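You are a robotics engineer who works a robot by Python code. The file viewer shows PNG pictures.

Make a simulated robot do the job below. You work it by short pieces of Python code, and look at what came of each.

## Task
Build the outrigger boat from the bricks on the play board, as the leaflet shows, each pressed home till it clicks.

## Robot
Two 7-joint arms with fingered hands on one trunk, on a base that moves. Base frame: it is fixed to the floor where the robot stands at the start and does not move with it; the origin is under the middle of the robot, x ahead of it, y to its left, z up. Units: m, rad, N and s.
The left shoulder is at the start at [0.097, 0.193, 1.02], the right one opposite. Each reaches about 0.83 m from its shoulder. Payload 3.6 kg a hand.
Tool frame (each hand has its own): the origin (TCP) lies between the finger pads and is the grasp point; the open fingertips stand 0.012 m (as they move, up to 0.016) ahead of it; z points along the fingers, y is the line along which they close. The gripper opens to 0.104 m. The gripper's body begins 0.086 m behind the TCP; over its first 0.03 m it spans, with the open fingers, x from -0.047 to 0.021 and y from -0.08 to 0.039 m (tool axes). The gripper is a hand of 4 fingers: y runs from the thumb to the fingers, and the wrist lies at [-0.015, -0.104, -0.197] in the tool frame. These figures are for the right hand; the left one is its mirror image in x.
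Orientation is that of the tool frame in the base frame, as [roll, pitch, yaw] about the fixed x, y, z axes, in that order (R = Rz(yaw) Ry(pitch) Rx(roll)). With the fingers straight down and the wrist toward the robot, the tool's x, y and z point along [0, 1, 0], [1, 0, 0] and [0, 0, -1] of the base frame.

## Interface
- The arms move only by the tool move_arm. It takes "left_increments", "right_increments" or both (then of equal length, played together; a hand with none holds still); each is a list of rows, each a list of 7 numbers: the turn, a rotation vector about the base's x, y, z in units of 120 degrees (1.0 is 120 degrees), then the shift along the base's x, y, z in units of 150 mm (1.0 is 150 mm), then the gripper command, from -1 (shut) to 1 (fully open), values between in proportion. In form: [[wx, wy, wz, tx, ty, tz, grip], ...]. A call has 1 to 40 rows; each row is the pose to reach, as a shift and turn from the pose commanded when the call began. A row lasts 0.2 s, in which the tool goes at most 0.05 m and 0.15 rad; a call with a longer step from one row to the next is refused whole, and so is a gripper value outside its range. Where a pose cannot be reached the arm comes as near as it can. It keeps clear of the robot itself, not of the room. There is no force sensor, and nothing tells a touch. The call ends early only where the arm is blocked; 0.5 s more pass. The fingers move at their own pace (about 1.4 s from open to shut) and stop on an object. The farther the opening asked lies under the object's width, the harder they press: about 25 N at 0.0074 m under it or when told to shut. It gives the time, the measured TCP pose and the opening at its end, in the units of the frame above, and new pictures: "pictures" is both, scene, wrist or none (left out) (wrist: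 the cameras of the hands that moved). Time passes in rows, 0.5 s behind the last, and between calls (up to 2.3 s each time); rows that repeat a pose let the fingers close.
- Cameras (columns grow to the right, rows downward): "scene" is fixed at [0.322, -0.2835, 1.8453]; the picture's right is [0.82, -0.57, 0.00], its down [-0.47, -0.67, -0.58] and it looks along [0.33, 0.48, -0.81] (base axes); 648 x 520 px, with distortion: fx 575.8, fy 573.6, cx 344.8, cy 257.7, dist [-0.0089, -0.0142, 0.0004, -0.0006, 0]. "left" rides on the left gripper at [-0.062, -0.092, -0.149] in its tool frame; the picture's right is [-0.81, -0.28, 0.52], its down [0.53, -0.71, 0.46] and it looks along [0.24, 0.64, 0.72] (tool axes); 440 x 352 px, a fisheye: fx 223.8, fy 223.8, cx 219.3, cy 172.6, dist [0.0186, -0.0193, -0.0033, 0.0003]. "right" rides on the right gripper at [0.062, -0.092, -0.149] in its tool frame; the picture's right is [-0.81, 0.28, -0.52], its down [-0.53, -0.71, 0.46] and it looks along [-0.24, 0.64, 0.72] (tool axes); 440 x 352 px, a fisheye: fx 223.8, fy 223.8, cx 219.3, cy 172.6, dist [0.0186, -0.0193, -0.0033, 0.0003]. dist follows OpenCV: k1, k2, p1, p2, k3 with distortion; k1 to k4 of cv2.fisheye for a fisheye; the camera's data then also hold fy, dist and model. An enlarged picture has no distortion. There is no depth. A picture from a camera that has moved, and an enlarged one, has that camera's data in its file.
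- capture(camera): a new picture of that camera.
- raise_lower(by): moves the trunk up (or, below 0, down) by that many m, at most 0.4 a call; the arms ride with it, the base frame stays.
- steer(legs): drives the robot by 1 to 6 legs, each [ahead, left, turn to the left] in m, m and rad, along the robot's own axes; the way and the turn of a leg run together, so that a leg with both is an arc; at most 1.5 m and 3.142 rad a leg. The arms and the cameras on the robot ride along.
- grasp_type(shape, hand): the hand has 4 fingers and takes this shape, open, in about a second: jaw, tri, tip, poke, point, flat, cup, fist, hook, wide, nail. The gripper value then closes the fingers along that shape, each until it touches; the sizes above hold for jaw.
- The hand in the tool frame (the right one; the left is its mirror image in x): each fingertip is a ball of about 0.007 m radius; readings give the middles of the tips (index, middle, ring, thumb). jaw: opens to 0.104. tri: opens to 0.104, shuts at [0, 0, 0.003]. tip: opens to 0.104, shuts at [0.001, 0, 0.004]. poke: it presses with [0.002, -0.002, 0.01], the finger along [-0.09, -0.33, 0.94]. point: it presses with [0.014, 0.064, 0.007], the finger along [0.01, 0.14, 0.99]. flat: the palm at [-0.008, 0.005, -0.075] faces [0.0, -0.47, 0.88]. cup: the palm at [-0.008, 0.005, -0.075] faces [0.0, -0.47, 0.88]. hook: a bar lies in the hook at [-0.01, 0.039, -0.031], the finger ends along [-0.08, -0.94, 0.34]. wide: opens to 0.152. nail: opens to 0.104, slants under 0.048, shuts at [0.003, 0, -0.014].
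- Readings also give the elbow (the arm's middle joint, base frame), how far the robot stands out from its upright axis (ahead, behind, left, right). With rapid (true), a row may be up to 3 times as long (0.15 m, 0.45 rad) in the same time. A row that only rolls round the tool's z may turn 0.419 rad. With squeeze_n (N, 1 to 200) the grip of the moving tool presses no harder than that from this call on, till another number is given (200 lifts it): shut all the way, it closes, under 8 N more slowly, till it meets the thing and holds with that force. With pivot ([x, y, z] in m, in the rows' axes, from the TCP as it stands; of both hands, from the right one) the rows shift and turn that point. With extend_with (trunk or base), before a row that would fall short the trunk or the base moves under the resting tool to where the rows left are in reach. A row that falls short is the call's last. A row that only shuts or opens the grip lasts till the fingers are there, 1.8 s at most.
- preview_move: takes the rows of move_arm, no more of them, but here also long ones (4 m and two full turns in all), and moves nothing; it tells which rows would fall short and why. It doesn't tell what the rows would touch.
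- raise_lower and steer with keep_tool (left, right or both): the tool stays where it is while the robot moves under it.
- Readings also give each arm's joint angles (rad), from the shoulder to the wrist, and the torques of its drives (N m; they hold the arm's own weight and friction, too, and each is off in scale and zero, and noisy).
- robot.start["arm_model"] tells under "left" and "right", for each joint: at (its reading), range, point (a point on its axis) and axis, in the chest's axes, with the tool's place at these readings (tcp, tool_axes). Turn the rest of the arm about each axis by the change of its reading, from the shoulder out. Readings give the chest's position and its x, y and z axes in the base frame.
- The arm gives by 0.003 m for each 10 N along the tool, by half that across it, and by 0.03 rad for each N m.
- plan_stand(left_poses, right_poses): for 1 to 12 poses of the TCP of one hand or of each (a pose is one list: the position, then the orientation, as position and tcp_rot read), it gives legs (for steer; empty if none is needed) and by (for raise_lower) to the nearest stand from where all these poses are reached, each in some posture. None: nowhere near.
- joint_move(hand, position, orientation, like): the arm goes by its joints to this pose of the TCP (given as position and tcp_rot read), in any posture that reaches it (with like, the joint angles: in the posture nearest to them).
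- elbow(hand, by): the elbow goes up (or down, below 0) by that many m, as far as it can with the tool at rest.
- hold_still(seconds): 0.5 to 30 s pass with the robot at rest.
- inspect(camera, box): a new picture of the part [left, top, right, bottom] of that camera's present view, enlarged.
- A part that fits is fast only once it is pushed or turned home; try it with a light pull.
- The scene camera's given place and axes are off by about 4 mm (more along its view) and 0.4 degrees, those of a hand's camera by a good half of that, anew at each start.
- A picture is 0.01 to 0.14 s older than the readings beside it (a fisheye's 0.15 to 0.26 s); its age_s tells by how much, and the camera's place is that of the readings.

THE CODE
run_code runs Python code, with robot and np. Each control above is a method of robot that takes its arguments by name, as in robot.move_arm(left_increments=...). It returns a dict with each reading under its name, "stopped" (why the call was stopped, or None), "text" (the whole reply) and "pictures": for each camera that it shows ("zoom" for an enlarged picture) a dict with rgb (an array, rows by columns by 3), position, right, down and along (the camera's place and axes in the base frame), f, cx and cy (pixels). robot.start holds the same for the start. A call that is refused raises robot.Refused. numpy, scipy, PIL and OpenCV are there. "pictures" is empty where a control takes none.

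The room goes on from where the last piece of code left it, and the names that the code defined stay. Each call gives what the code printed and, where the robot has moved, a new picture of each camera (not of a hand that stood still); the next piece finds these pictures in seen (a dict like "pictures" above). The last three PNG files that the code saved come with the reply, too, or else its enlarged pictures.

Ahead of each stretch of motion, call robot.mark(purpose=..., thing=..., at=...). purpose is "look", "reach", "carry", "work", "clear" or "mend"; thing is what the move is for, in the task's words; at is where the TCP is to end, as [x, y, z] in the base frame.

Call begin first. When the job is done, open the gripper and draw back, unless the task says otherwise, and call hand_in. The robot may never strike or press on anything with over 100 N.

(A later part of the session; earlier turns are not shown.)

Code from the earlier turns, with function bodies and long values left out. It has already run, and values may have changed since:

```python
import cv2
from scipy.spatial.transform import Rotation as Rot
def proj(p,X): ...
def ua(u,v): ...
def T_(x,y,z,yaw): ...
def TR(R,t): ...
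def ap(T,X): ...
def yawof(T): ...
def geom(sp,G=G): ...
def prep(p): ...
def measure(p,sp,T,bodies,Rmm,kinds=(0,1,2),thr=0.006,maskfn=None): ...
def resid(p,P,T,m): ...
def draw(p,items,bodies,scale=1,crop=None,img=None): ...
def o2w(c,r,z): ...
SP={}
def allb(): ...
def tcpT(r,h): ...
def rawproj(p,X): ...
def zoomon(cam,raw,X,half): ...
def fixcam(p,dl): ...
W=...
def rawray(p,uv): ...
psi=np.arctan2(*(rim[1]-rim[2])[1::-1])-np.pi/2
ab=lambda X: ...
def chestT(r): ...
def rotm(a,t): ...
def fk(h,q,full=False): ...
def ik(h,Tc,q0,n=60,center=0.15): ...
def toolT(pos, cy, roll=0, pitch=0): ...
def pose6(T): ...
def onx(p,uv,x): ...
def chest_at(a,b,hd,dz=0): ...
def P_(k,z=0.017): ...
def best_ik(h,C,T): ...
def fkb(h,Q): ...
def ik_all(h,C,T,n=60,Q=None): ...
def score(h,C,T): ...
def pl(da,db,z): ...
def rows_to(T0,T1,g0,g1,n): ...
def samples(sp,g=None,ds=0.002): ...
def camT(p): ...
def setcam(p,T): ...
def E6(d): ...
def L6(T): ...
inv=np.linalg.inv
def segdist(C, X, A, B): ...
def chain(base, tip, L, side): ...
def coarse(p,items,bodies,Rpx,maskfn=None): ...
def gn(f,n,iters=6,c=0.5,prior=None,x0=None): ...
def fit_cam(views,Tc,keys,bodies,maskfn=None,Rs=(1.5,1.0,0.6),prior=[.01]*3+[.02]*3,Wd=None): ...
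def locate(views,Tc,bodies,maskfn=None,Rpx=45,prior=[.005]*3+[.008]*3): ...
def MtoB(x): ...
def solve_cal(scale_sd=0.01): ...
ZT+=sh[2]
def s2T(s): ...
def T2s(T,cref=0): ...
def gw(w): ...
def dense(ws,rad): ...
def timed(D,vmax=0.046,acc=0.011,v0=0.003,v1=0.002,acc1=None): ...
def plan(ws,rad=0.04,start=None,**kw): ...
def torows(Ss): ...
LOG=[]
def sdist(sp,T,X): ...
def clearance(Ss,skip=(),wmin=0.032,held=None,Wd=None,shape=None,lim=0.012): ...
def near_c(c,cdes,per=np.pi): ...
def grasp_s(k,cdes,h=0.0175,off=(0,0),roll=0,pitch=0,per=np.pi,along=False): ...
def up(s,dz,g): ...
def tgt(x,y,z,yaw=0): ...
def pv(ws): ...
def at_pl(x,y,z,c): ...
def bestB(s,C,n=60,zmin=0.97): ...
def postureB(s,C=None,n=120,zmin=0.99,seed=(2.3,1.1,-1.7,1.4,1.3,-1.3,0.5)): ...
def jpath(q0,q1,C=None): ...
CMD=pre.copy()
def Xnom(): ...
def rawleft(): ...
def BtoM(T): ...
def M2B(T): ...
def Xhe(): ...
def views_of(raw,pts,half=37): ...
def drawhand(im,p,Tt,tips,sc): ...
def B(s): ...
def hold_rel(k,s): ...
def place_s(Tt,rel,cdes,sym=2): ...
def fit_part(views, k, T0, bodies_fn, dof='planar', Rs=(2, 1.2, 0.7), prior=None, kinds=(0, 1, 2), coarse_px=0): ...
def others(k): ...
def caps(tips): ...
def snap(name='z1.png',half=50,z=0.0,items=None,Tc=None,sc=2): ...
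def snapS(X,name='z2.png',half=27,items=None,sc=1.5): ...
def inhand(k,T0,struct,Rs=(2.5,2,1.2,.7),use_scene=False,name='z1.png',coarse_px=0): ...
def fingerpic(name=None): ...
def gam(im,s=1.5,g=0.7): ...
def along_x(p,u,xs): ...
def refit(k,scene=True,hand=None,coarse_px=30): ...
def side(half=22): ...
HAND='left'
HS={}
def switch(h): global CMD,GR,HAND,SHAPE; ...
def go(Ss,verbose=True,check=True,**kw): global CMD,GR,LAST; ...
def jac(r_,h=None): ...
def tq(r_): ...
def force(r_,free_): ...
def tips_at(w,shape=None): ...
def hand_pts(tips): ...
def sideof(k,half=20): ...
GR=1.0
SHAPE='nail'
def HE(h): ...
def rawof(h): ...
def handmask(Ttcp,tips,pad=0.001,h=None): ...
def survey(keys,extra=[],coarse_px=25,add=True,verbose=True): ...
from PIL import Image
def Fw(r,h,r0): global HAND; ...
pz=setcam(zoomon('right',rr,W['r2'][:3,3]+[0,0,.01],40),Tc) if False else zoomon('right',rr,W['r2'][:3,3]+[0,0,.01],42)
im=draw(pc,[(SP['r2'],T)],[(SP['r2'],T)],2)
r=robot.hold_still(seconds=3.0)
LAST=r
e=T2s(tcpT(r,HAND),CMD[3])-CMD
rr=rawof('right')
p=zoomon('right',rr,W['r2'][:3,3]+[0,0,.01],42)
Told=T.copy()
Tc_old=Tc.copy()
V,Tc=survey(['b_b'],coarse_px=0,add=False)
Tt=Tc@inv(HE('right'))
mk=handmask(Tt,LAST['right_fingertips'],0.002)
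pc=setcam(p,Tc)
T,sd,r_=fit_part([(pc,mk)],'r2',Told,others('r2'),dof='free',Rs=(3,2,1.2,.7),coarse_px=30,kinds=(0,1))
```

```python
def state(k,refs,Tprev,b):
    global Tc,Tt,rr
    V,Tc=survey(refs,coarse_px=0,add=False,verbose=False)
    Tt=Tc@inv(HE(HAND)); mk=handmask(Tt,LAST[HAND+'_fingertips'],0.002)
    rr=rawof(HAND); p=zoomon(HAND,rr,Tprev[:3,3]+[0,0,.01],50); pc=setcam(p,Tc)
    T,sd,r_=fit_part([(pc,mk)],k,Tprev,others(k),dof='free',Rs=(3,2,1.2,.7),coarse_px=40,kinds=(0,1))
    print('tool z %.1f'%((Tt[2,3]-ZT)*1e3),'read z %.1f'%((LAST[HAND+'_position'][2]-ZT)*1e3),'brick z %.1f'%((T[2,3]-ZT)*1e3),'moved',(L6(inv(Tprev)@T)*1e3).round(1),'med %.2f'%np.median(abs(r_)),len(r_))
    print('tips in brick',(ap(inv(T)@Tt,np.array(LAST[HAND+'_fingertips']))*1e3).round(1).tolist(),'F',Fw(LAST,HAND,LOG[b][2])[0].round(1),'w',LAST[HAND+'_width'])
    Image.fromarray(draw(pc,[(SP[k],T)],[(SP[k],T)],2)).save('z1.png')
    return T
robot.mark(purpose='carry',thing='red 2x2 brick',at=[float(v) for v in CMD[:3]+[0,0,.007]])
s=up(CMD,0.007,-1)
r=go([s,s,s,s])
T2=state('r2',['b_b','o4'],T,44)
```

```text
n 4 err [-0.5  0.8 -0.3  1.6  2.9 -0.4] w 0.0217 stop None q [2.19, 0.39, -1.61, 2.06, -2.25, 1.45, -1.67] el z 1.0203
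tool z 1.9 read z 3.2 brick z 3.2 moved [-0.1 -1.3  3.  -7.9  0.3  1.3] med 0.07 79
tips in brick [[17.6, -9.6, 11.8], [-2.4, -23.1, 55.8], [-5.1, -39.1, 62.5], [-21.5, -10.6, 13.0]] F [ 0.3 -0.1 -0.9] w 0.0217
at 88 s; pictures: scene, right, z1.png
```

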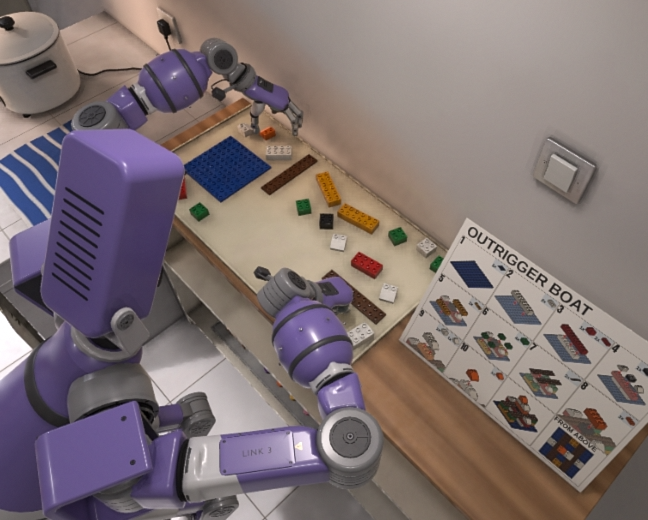

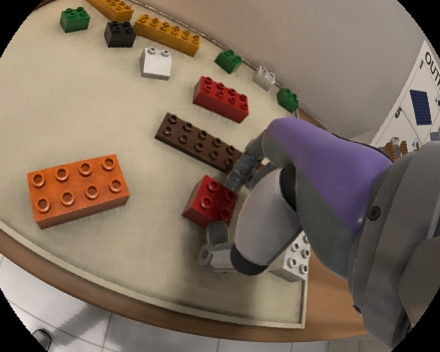

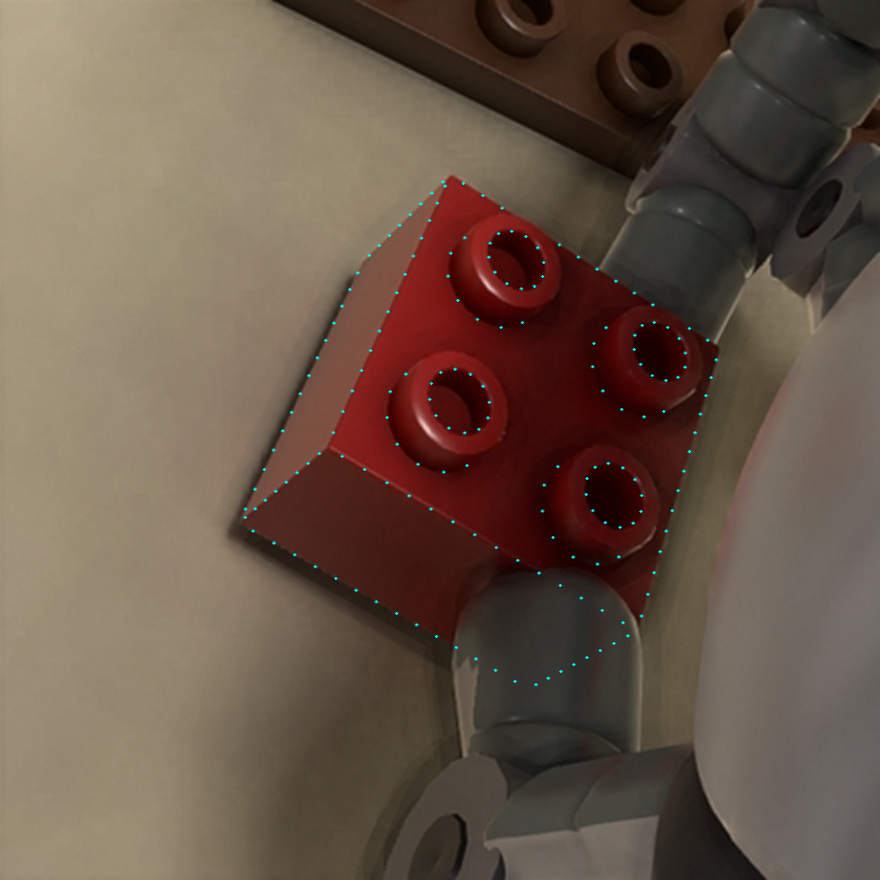

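```python
r=robot.hold_still(seconds=4.0); LAST=r
e=T2s(tcpT(r,HAND),CMD[3])-CMD; LOG.append((CMD.copy(),e,r,HAND))
T3=state('r2',['b_b','o4'],T2,44)
print((np.array(r['right_fingertips'])*1e3).round(1))
```

```text
tool z 2.1 read z 3.3 brick z 3.5 moved [ 0.3  0.1  0.3  0.8 -1.1  0.3] med 0.05 79
tips in brick [[17.6, -9.6, 11.8], [-2.5, -23.1, 55.8], [-5.2, -39.1, 62.5], [-21.5, -10.6, 13.0]] F [-0.4  0.1 -0.3] w 0.0217
[[  3.2  17.8 -13. ]
 [ -9.6  -1.9 -57.4]
 [-25.5  -4.7 -64.3]
 [  2.6 -21.3 -14.6]]
at 92 s; pictures: scene, z1.png
```

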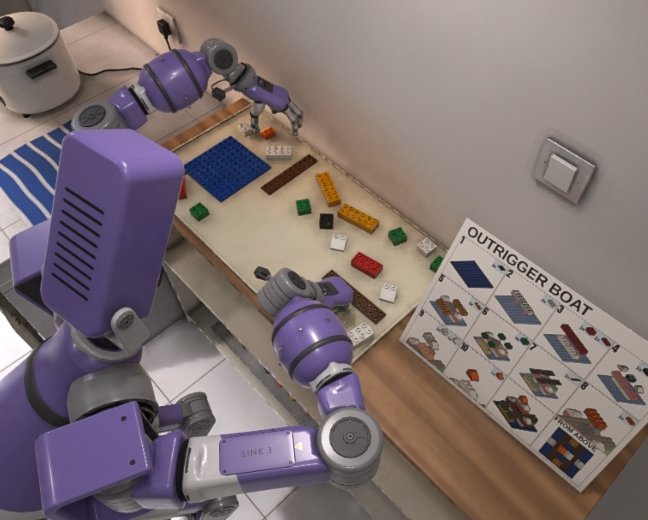

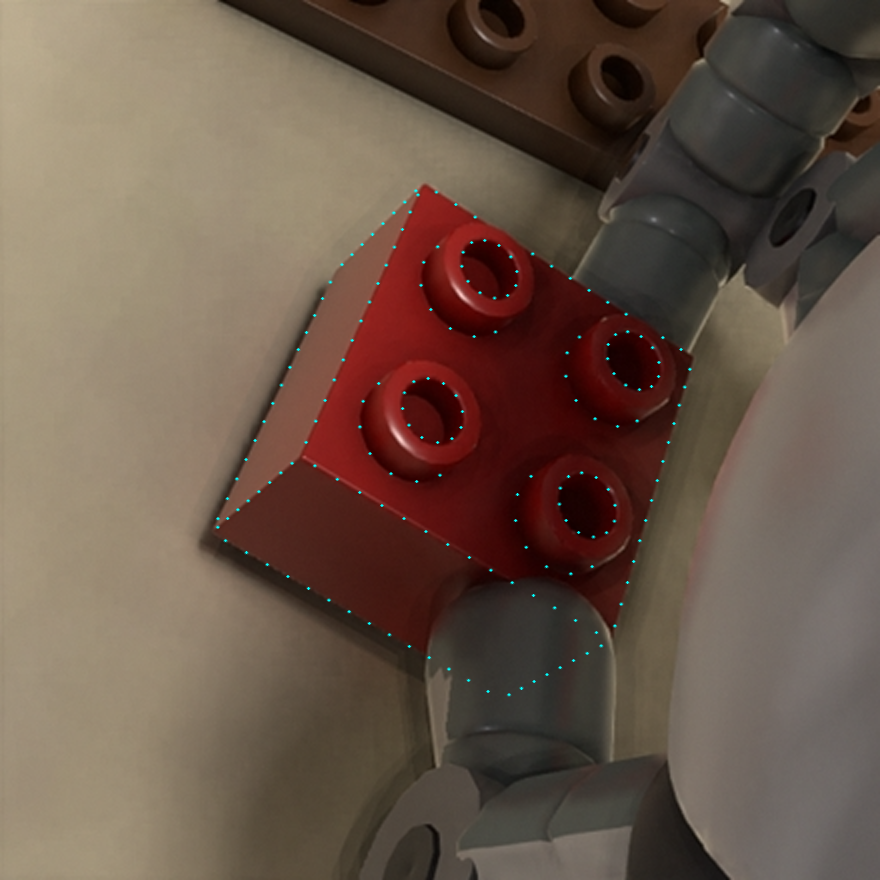

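```python
robot.mark(purpose='carry',thing='red 2x2 brick',at=[float(v) for v in CMD[:3]-[0,0,.010]])
s1=up(CMD,-0.005,-1); s=up(CMD,-0.010,-1)
r=go([s1,s,s,s,s])
T4=state('r2',['b_b','o4'],T3,44)
print((np.array(r['right_fingertips'])*1e3).round(1))
```

```text
n 5 err [-0.1  0.1  2.7  1.6  4.9 -3.4] w 0.0219 stop None q [2.18, 0.39, -1.62, 2.05, -2.27, 1.44, -1.66] el z 1.0171
tool z -6.5 read z -3.8 brick z -1.3 moved [  1.1  -0.7  -4.8  -8.6 -13.8  -5.3] med 0.09 80
tips in brick [[16.0, -9.4, 8.9], [-2.0, -22.7, 52.0], [-4.7, -38.7, 58.8], [-19.9, -9.7, 10.5]] F [-1.  -0.6  4.4] w 0.0219
[[  3.4  15.8 -14.2]
 [ -9.6  -1.9 -57.4]
 [-25.5  -4.7 -64.3]
 [  3.3 -20.1 -16. ]]
at 93 s; pictures: scene, right, z1.png
```

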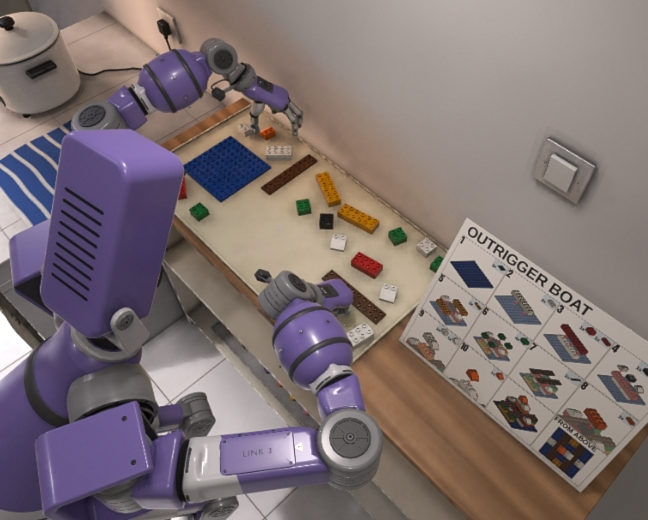

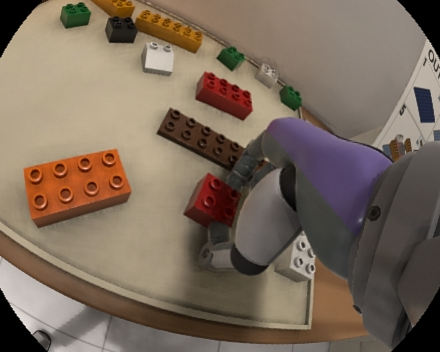

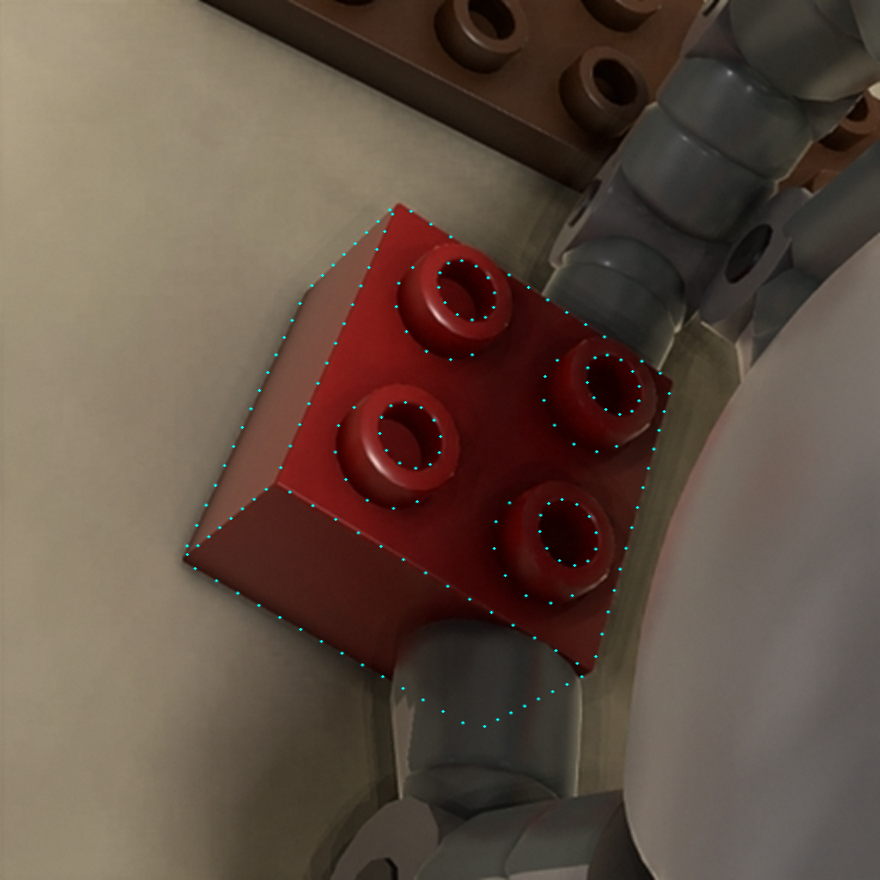

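```python
def ray_tool(p,uv,h):
    X=HE(h); raw=rawof(h)
    d=np.array([(uv[0]-p['cx'])/p['f'],(uv[1]-p['cy'])/p['f'],1.0])
    return X[:3,3],X[:3,:3]@d
p=zoomon('right',rr,ap(tcpT(LAST,'right'),[0,0.0,-0.03]),70)
print({k:v for k,v in p.items() if k in('f','cx','cy')})
Image.fromarray(gam(p['rgb'])).resize((880,880),Image.LANCZOS).save('z1.png')
rl=rawof('left'); pl_=zoomon('left',rl,ap(tcpT(LAST,'left'),[0,0.0,-0.03]),90)
Image.fromarray(gam(pl_['rgb'])).resize((880,880),Image.LANCZOS).save('z2.png')
rs=robot.capture(camera='scene')['pictures']['scene']
ps=zoomon('scene',rs,ap(tcpT(LAST,'left'),[0,0.0,-0.03]),54); Image.fromarray(gam(ps['rgb'])).save('z3.png')
```

```text
{'f': 632.9, 'cx': 160.3, 'cy': 128.7}
at 93 s; pictures: z1.png, z2.png, z3.png
```

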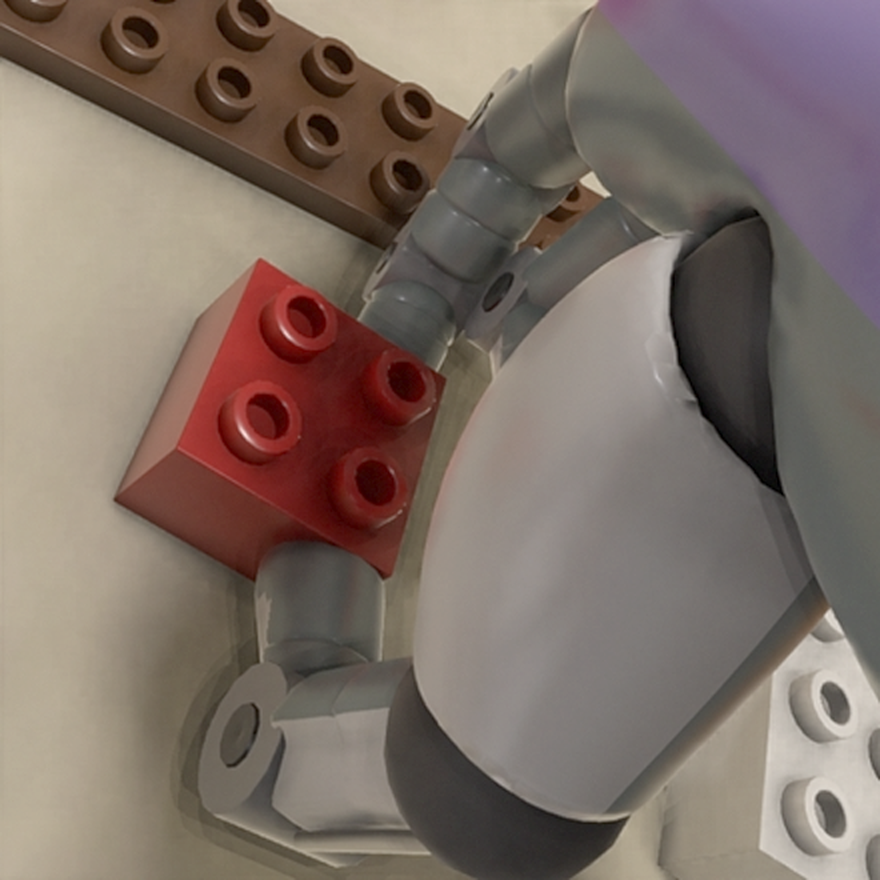

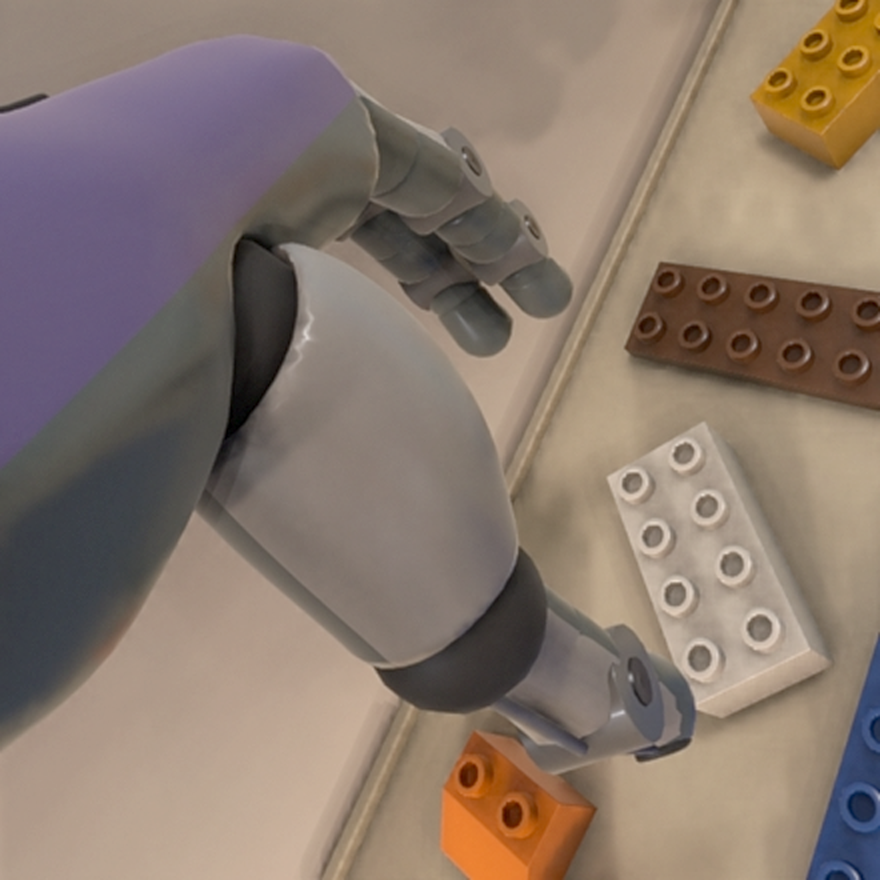

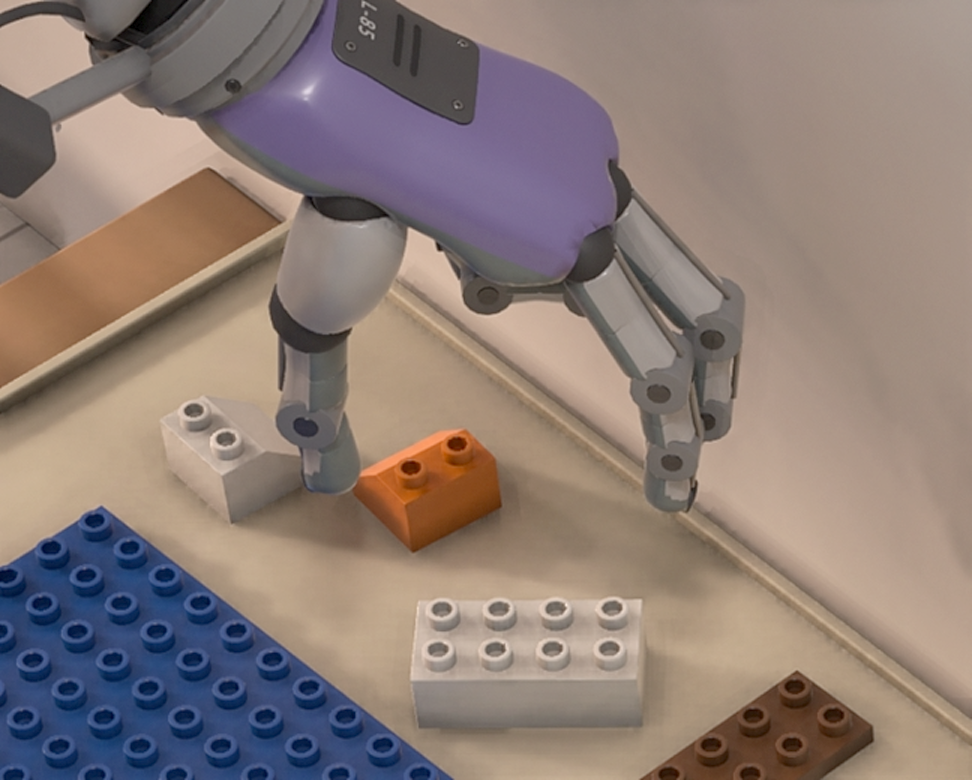

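```python
W['r2']=T_(0,0,0,0)@W['r2']; 
Tn=T4.copy(); W['r2']=TR(Rot.from_euler('z',yawof(Tn)).as_matrix(),[Tn[0,3],Tn[1,3],ZT]); print(ab(W['r2'][:3,3]),np.degrees(yawof(W['r2'])-psi))
sR=[up(CMD,0.003,gw(0.044)),up(CMD,0.06,gw(0.05)),np.r_[0.495,-0.078,0.989,-0.207,0,0,gw(0.06)]]
rowsR=np.vstack([[up(CMD,0.003,gw(0.044))]*2,plan(sR[1:],0.04,start=sR[0])])
print(len(rowsR),robot.preview_move(right_increments=torows(rowsR))['text'][:200])
switch('left')
print(np.degrees(yawof(W['w4a'])-psi),ab(W['w4a'][:3,3]))
for c in(47,-133):
    g=grasp_s('w4a',c,0.0135)
    rows=plan([up(g,0.05,gw(0.046)),up(g,0,gw(0.044))],0.03)
    print(c,np.degrees(g[3]-psi),len(rows),clearance([up(g,z,gw(0.044)) for z in(0,.01,.02,.03)],skip=['w4a']),robot.preview_move(left_increments=torows(rows))['text'][:300])
switch('right')
```

```text
[[0.6606 0.1294]] -7.442542453680262
16 every row is in reach
right fingertips at the last pose, as now bent (base frame): [[0.512, -0.079, 1.004], [0.492, -0.087, 1.047], [0.485, -0.102, 1.054], [0.477, -0.071, 1.006]]
-42.95325396116221 [[0.8759 0.5432]]
47 47.04674603883779 17 {} every row is in reach
left fingertips at the last pose, as now bent (base frame): [[0.817, 0.701, 0.818], [0.803, 0.711, 0.818], [0.76, 0.677, 0.877], [0.758, 0.631, 0.819]]
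-133 -132.9532539611622 18 {'wall': -60.2, 'plate': 9.1} left hand would fall short: row 8, 9, 10, 11, 12, 13, 14, 15, 16, 17, 18 (row 8: the arm is stretched; short by 0.002 m and 0.052 rad; no clear posture reaches the last pose from here; it does with the base 0.071 m ahead and 0.071 to the left; it does with the tool turned by [0.436, -0.297, 0.0] rad
at 93 s; pictures: scene
```

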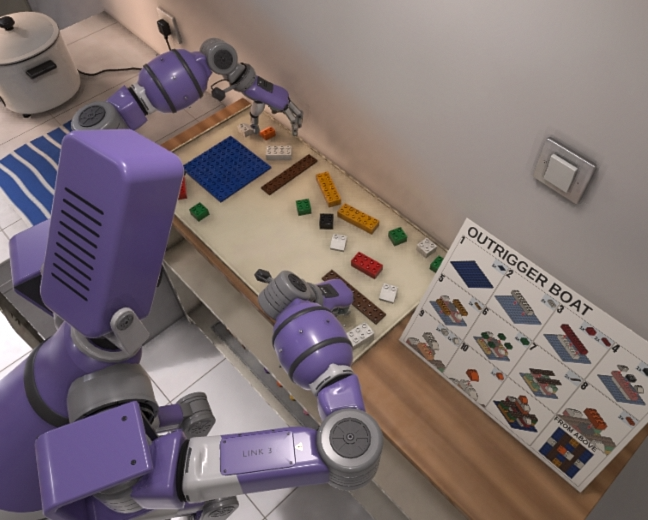

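```python
def go2(SL,SR,**kw):
    global CMD,GR,LAST
    h0=HAND; n=max(len(SL),len(SR)); pad=lambda S_:np.vstack([S_]+[S_[-1:]]*(n-len(S_)))
    SL,SR=pad(np.array(SL)),pad(np.array(SR))
    switch('left'); a=torows(SL); switch('right'); b=torows(SR)
    t=robot.preview_move(left_increments=a,right_increments=b)['text']
    if 'every row is in reach' not in t: switch(h0); raise RuntimeError(t)
    r=robot.move_arm(left_increments=a,right_increments=b,**kw); LAST=r
    for h,S_ in(('right',SR),('left',SL)):
        switch(h); CMD=np.array(S_[-1][:6]); GR=float(S_[-1][6]); e=T2s(tcpT(r,h),CMD[3])-CMD; LOG.append((CMD.copy(),e,r,h))
        print(h,'err',(e*1e3).round(1),'w',r[h+'_width'],'stop',r['stopped'],'q',np.round(r[h+'_joint angles'],2).tolist())
    switch(h0); return r
switch('left')
g=B(grasp_s('w4a',47,0.0135))
rowsL=plan([up(g,0.05,gw(0.046)),up(g,0,gw(0.044))],0.03)
robot.mark(purpose='reach',thing='white 2x4 brick',at=[float(v) for v in g[:3]])
r=go2(rowsL,rowsR)
print(HAND,len(LOG))
Tw=state('w4a',['plate','b_a'],W['w4a'],len(LOG)-1)
```

```text
right err [ 1.3  0.4  0.5  3.2  6.  -3.6] w 0.0594 stop None q [2.5, 1.42, -1.2, 2.34, -1.59, 1.62, -2.22]
left err [-0.5 -0.9  0.5  1.8 -1.9  1.7] w 0.0441 stop None q [2.35, 1.29, -1.77, 1.59, 0.96, -1.46, 1.53]
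left 52
tool z 12.3 read z 13.5 brick z -0.7 moved [-0.7 -0.  -0.7 -7.9 13.7  8.1] med 0.12 96
tips in brick [[9.3, 29.3, 8.9], [-9.4, 28.9, 8.8], [-25.6, -6.7, 67.9], [0.2, -30.3, 10.2]] F [0. 0. 0.] w 0.0594
at 97 s; pictures: scene, right, left, z1.png
```

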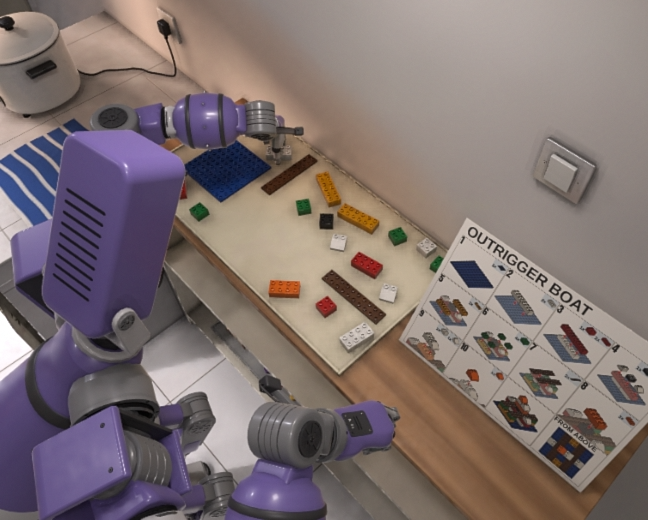

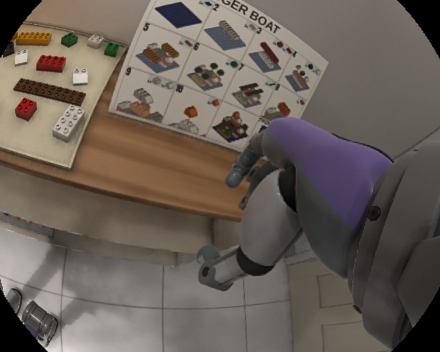

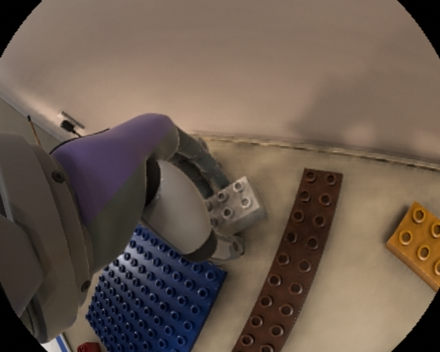

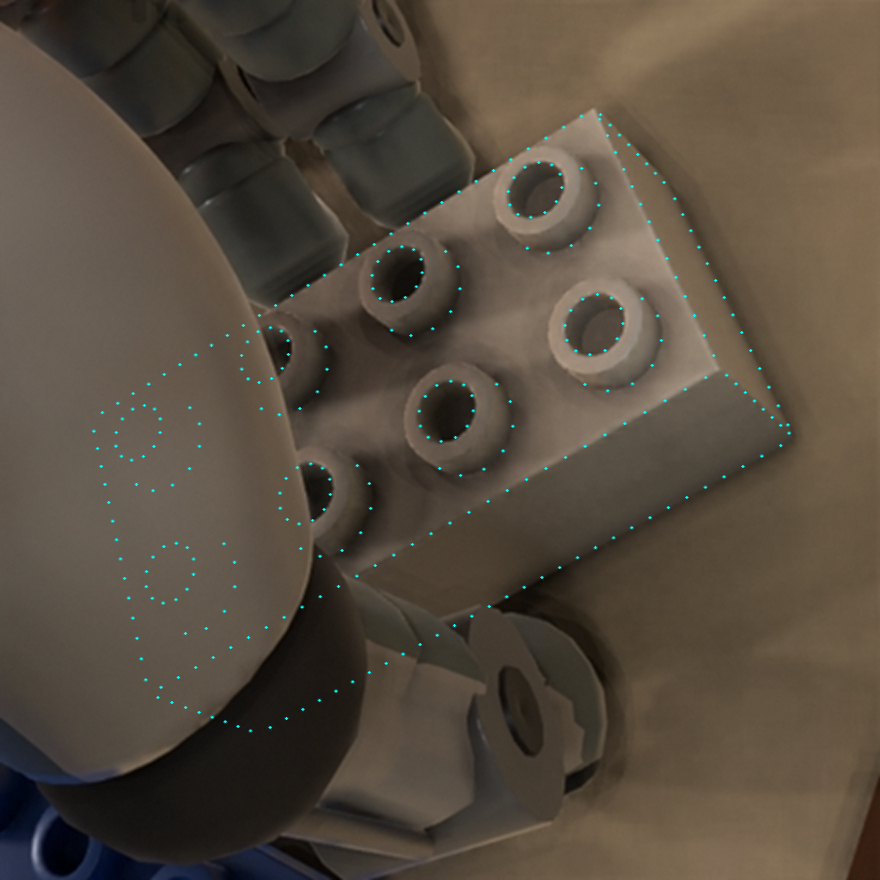

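```python
b0=len(LOG)-1
s=up(CMD,0,-1)
r=go([s],squeeze_n=5)
Tw1=state('w4a',['plate','b_a'],Tw,b0); print(r['clock'],(np.array(r['left_fingertips'])*1e3).round(1).tolist())
Image.open('z1.png').save('z2.png')
r=robot.hold_still(seconds=3.0); LAST=r
e=T2s(tcpT(r,HAND),CMD[3])-CMD; LOG.append((CMD.copy(),e,r,HAND))
Tw2=state('w4a',['plate','b_a'],Tw1,b0); print(r['clock'],r['left_width'],(np.array(r['left_fingertips'])*1e3).round(1).tolist())
```

```text
n 1 err [ -286.3  -747.3   168.  -1177.2     6.1    -3.4] w 0.0 stop None q [2.5, 1.42, -1.2, 2.34, -1.6, 1.62, -2.22] el z 1.0544
Traceback (most recent call last):
  File "code75", line 5, in <module>
    Tw1=state('w4a',['plate','b_a'],Tw,b0); print(r['clock'],(np.array(r['left_fingertips'])*1e3).round(1).tolist())
  File "code68", line 4, in state
    V,Tc=survey(refs,coarse_px=0,add=False,verbose=False)
         ~~~~~~^^^^^^^^^^^^^^^^^^^^^^^^^^^^^^^^^^^^^^^^^^
  File "code60", line 20, in survey
    Tc,Cv,rr=fit_cam(V,Tc,None,bodies,mk)
             ~~~~~~~^^^^^^^^^^^^^^^^^^^^^
  File "code17", line 71, in fit_cam
    X=np.vstack([a[1] for a in ms]);Q=np.vstack([(a[2]['q']-[a[0]['cx'],a[0]['cy']])/a[0]['f'] for a in ms]);Fs=np.concatenate([np.full(len(a[1]),a[0]['f']) for a in ms]);N=np.vstack([a[2]['n'] for a in ms]);w=np.concatenate([a[2]['w'] for a in ms])
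ValueError: need at least one array to concatenate
at 100 s; pictures: scene, right, 458_zoom.png, 459_zoom.png
```

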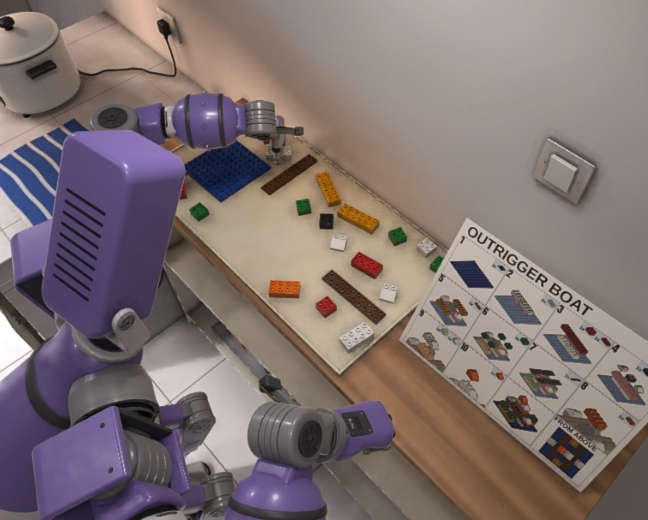

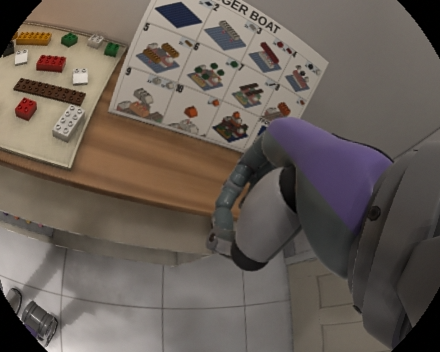

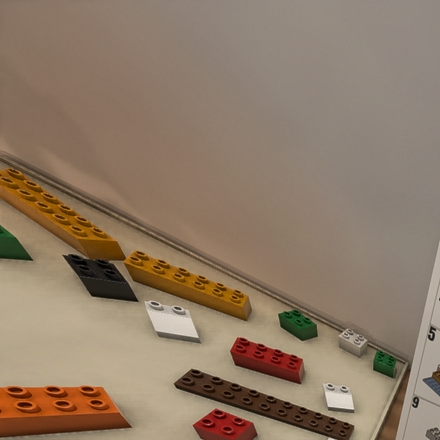

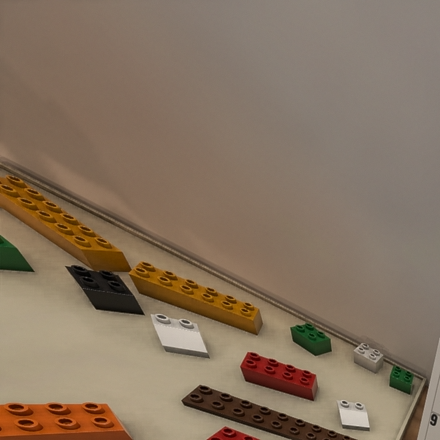

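```python
def Fw(r,h,r0):
    Jv,Jw,T_c=jac(r,h); dt=np.array(r[h+'_joint torques'])-np.array(r0[h+'_joint torques']); sd=np.array([.4,.4,.25,.15,.07,.08,.05])
    F=np.linalg.lstsq(Jv.T/sd[:,None],-dt/sd,rcond=None)[0]
    return F,dt,(dt+Jv.T@F)
HAND='left'; GR=gw(0.044); HS['right']=(HS['right'][0],-1.0,'nail'); LOG.pop()
print(SHAPE,CMD,HS['right'],LAST['left_position'])
b0=len(LOG)-1
s=up(CMD,0,-1)
r=go([s],squeeze_n=5)
Tw1=state('w4a',['plate','b_a'],Tw,b0); print(r['clock'],(np.array(r['left_fingertips'])*1e3).round(1).tolist())
Image.open('z1.png').save('z2.png')
r=robot.hold_still(seconds=3.0); LAST=r
e=T2s(tcpT(r,HAND),CMD[3])-CMD; LOG.append((CMD.copy(),e,r,HAND))
Tw2=state('w4a',['plate','b_a'],Tw1,b0); print(r['clock'],r['left_width'],(np.array(r['left_fingertips'])*1e3).round(1).tolist())
```

```text
tri [ 7.82584636e-01  6.69767050e-01  8.21513787e-01  9.73444291e-01
 -1.04850782e-04 -1.49079850e-04] (array([ 0.495, -0.078,  0.989, -0.207,  0.   ,  0.   ]), -1.0, 'nail') [0.782, 0.6689, 0.8224]
n 1 err [ 0.6  0.9  3.9  3.8 -4.9 -3.4] w 0.0178 stop None q [2.36, 1.29, -1.77, 1.59, 0.96, -1.47, 1.53] el z 1.0367
tool z 16.1 read z 16.9 brick z -4.4 moved [ -0.3   0.5  -3.7   0.8  -6.2 -11. ] med 0.15 72
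tips in brick [[9.5, 14.8, 16.1], [-8.5, 15.8, 16.6], [-25.5, -7.4, 75.2], [0.6, -23.2, 16.5]] F [0.6 2.  7.7] w 0.0178
100.9 [[-9.9, 14.5, 4.7], [8.1, 15.6, 3.9], [24.5, -7.0, -55.1], [-0.7, -23.4, 3.8]]
tool z 16.4 read z 16.9 brick z -0.2 moved [  1.   -2.4   4.2   8.3   5.6 -57.6] med 0.18 76
tips in brick [[6.6, 18.7, 13.2], [-11.2, 18.6, 12.2], [-26.6, -4.0, 80.1], [0.4, -19.2, 12.7]] F [0.6 1.6 7.5] w 0.0168
103.9 0.0168 [[-8.8, 15.3, 3.5], [9.0, 16.4, 4.2], [24.6, -5.2, -64.0], [-0.2, -22.1, 3.8]]
at 104 s; pictures: scene, left, z2.png, z1.png
```

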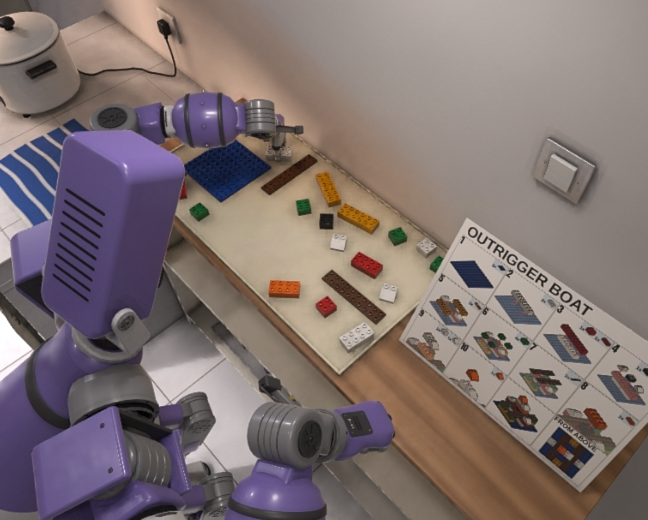

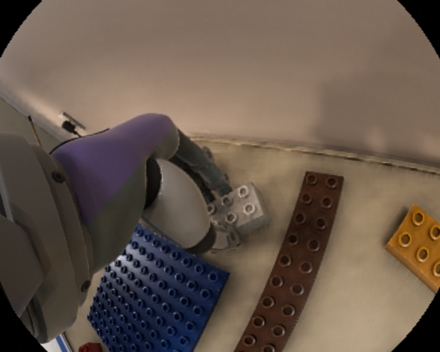

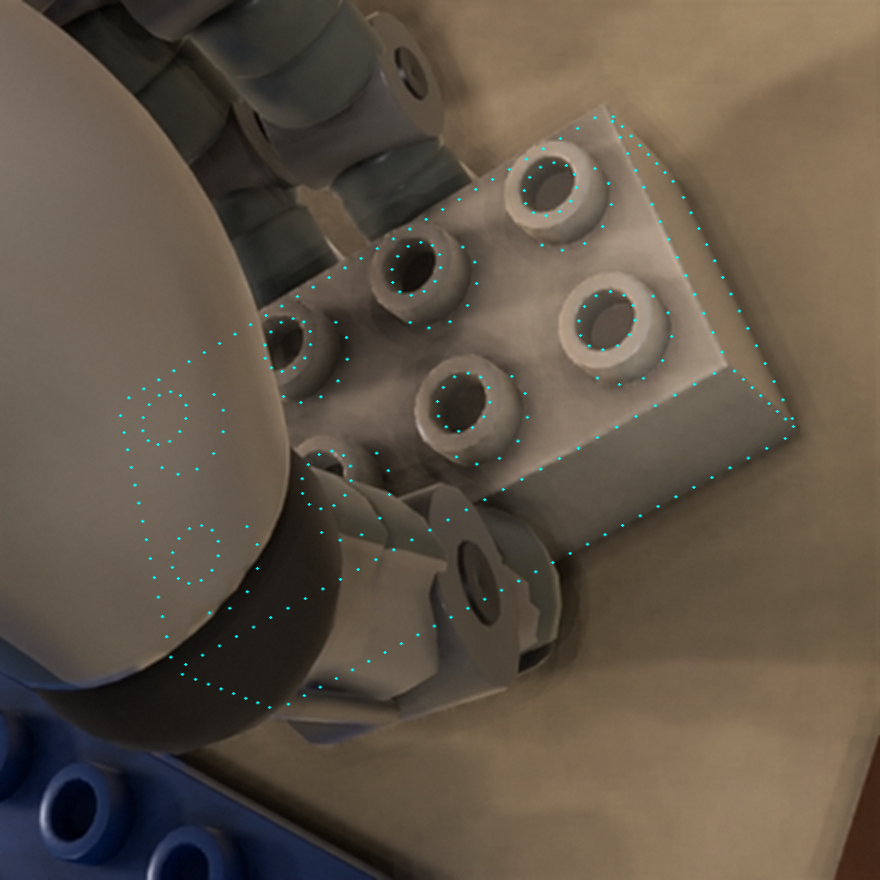

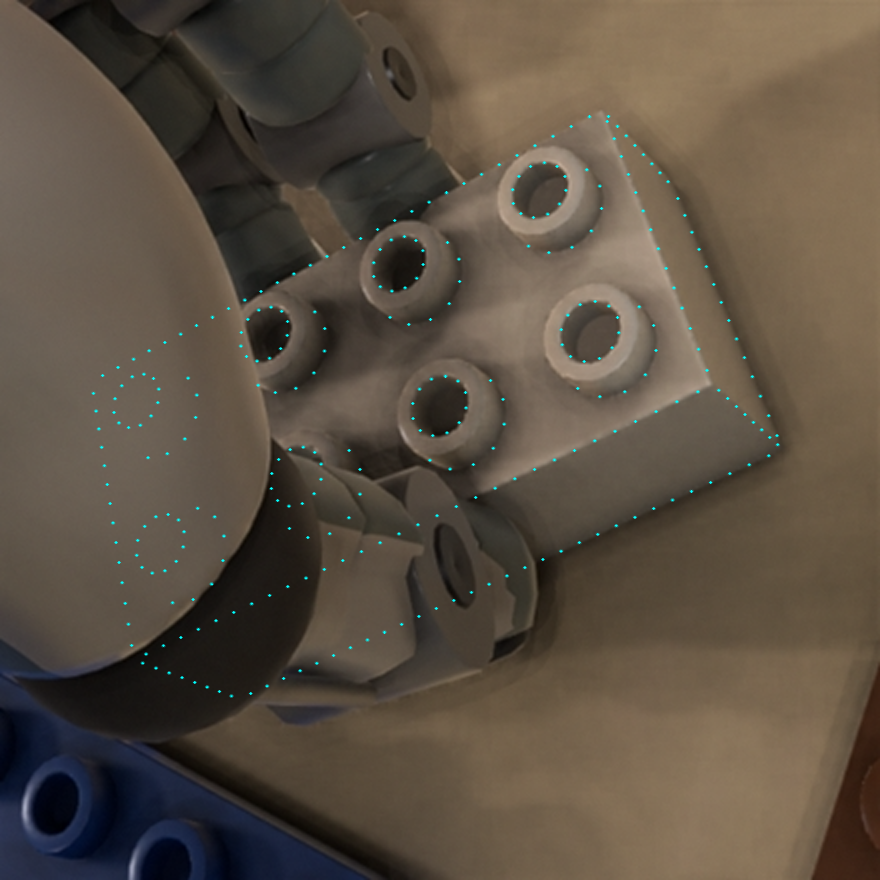

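```python
robot.mark(purpose='carry',thing='white 2x4 brick',at=[float(v) for v in CMD[:3]+[0,0,.008]])
s=up(CMD,0.008,-1)
r=go([s,s,s,s])
Tw3=state('w4a',['plate','b_a'],Tw2,b0); print(r['clock'],(np.array(r['left_fingertips'])*1e3).round(1).tolist())
```

```text
n 4 err [ 0.   0.9 -0.7  1.8 -0.9  0.7] w 0.0158 stop None q [2.37, 1.29, -1.76, 1.59, 0.97, -1.48, 1.52] el z 1.0362
tool z 20.7 read z 20.3 brick z 3.5 moved [ -0.1  -0.9   3.7 -10.7 -17.4   0.3] med 0.11 76
tips in brick [[6.5, 17.4, 13.5], [-11.3, 17.6, 14.3], [-25.3, -4.4, 81.2], [-0.5, -17.8, 13.2]] F [-0.1  0.1  0.3] w 0.0158
104.8 [[-8.7, 13.9, 3.8], [9.1, 15.3, 3.1], [24.6, -5.2, -64.0], [0.5, -20.7, 3.8]]
at 105 s; pictures: scene, left, z1.png
```

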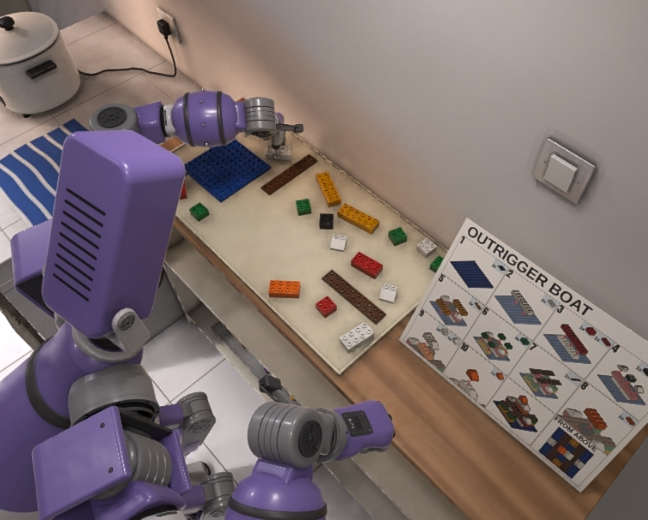

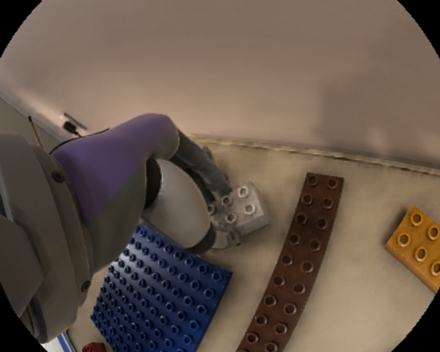

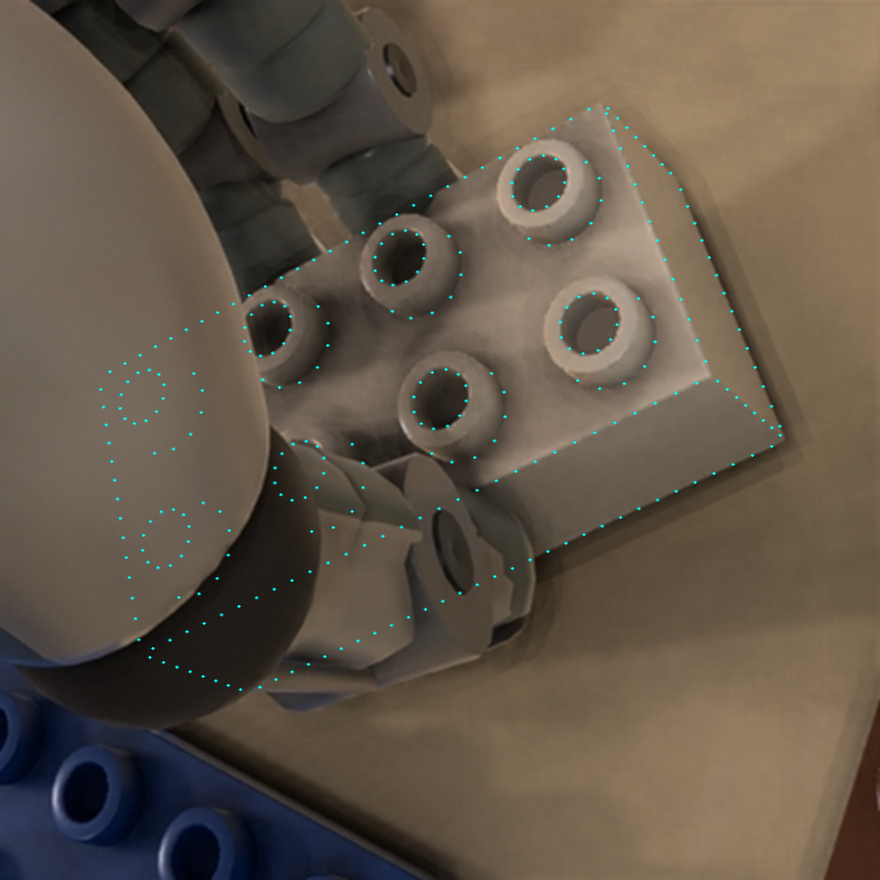

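```python
def look(k,refs,Tguess,extra=[],coarse_px=30,name='z1.png',camcoarse=0,half=48,add=False,verbose=True,dof='free'):
    global Tc,Tt,rr
    Wk=W[k].copy(); W[k]=Tguess
    try:
        V,Tc=survey(refs,extra,coarse_px=camcoarse,add=add,verbose=verbose)
    finally: W[k]=Wk
    Tt=Tc@inv(HE(HAND)); mk=handmask(Tt,LAST[HAND+'_fingertips'],0.002); rr=rawof(HAND)
    n=SP[k][0]; xs=[0] if n<=4 else np.linspace(-1,1,2 if n<=6 else 4)*(n*.008-.024)
    vs=[(setcam(zoomon(HAND,rr,ap(Tguess,[x,0,.012]),half),Tc),mk) for x in xs]
    T,sd,r_=fit_part(vs[:1] if False else vs,k,Tguess,others(k),dof=dof,Rs=(2.5,1.8,1.2,.7),coarse_px=coarse_px if len(vs)==1 else 0)
    if verbose: print(k,'vs guess',(L6(inv(Tguess)@T)*1e3).round(1),'sd',(sd*1e3).round(2),'med %.2f'%np.median(abs(r_)),len(r_),'tips',(ap(inv(T)@Tt,np.array(LAST[HAND+'_fingertips']))*1e3).round(1)[[0,1,3]].tolist())
    if name:
        ims=[draw(v[0],[(SP[k],T)],others(k)(T),2 if len(vs)==1 else 1) for v in vs]
        Image.fromarray(gam(np.hstack(ims))).save(name)
    return T
def offs(Ttar,T):
    # pose of T against its target, about the middle of its underside, in the plate's axes (mm, mrad)
    Rp=W['plate'][:3,:3]; return np.r_[Rp.T@(T[:3,3]-Ttar[:3,3]),Rp.T@Rot.from_matrix(T[:3,:3]@Ttar[:3,:3].T).as_rotvec()]*1e3
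Tb=look('w4a',['plate','b_a'],Tw3); REL=inv(Tt)@Tb
sP,TP=place_s(tgt(2,0,0),REL,92); print(np.degrees(sP[3]-psi),sP[4:],(REL[:3,3]*1e3).round(1))
hv=B(up(sP,0.010,-1))
rows=plan([up(CMD,0.03,-1),up(hv,0.022,-1),hv],0.02)
print(len(rows),clearance(rows[3:],skip=['w4a'],held=('w4a',REL),wmin=0.022))
robot.mark(purpose='carry',thing='white 2x4 brick',at=[float(v) for v in hv[:3]])
r=go(rows)
Tg=BtoM(tcpT(LAST,'left'))@REL
Tb=look('w4a',[],Tg,extra=[('plate',tgt(x,y,0)[:3,3]) for x,y in((2,-3),(2,3),(4.5,0),(-2,-3))],camcoarse=25); print('rel change',(L6(inv(REL)@inv(Tt)@Tb)*1e3).round(1),'off',offs(TP,Tb).round(1))
```

```text
survey med 0.17 1132 vs pred [-0.6  0.6  1.1 -0.  -1.9  1. ]
w4a vs guess [-0.   0.   0.1  1.9  2.9 -0.6] sd [0.03 0.07 0.13 1.67 1.41 1.03] med 0.23 136 tips [[6.5, 17.4, 13.4], [-11.3, 17.6, 14.1], [-0.5, -17.8, 13.2]]
95.3942313177234 [-0.00088046 -0.00644801] [-1.1 -3.1 17.1]
12 {'plate': 5.6}
n 12 err [-0.5 -1.3  0.1 -3.9  4.1  1.9] w 0.0158 stop None q [2.42, 1.37, -1.78, 1.64, 1.1, -1.97, 2.19] el z 1.0389
survey med 0.15 1194 vs pred [-2.3 -1.  -0.1 -0.9 -0.2 -2. ]
w4a vs guess [ 0.4  1.3  1.6 -9.2 -5.8  0.9] sd [0.03 0.07 0.12 2.   1.43 1.06] med 0.26 137 tips [[6.4, 17.4, 13.6], [-11.5, 17.6, 14.3], [-0.6, -17.7, 13.1]]
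rel change [ 0.1 -0.1  0.  -7.2 -1.3 -0.8] off [ -0.4   0.1  11.7 -11.4  -1.8  -2.9]
at 108 s; pictures: scene, left, z1.png
```

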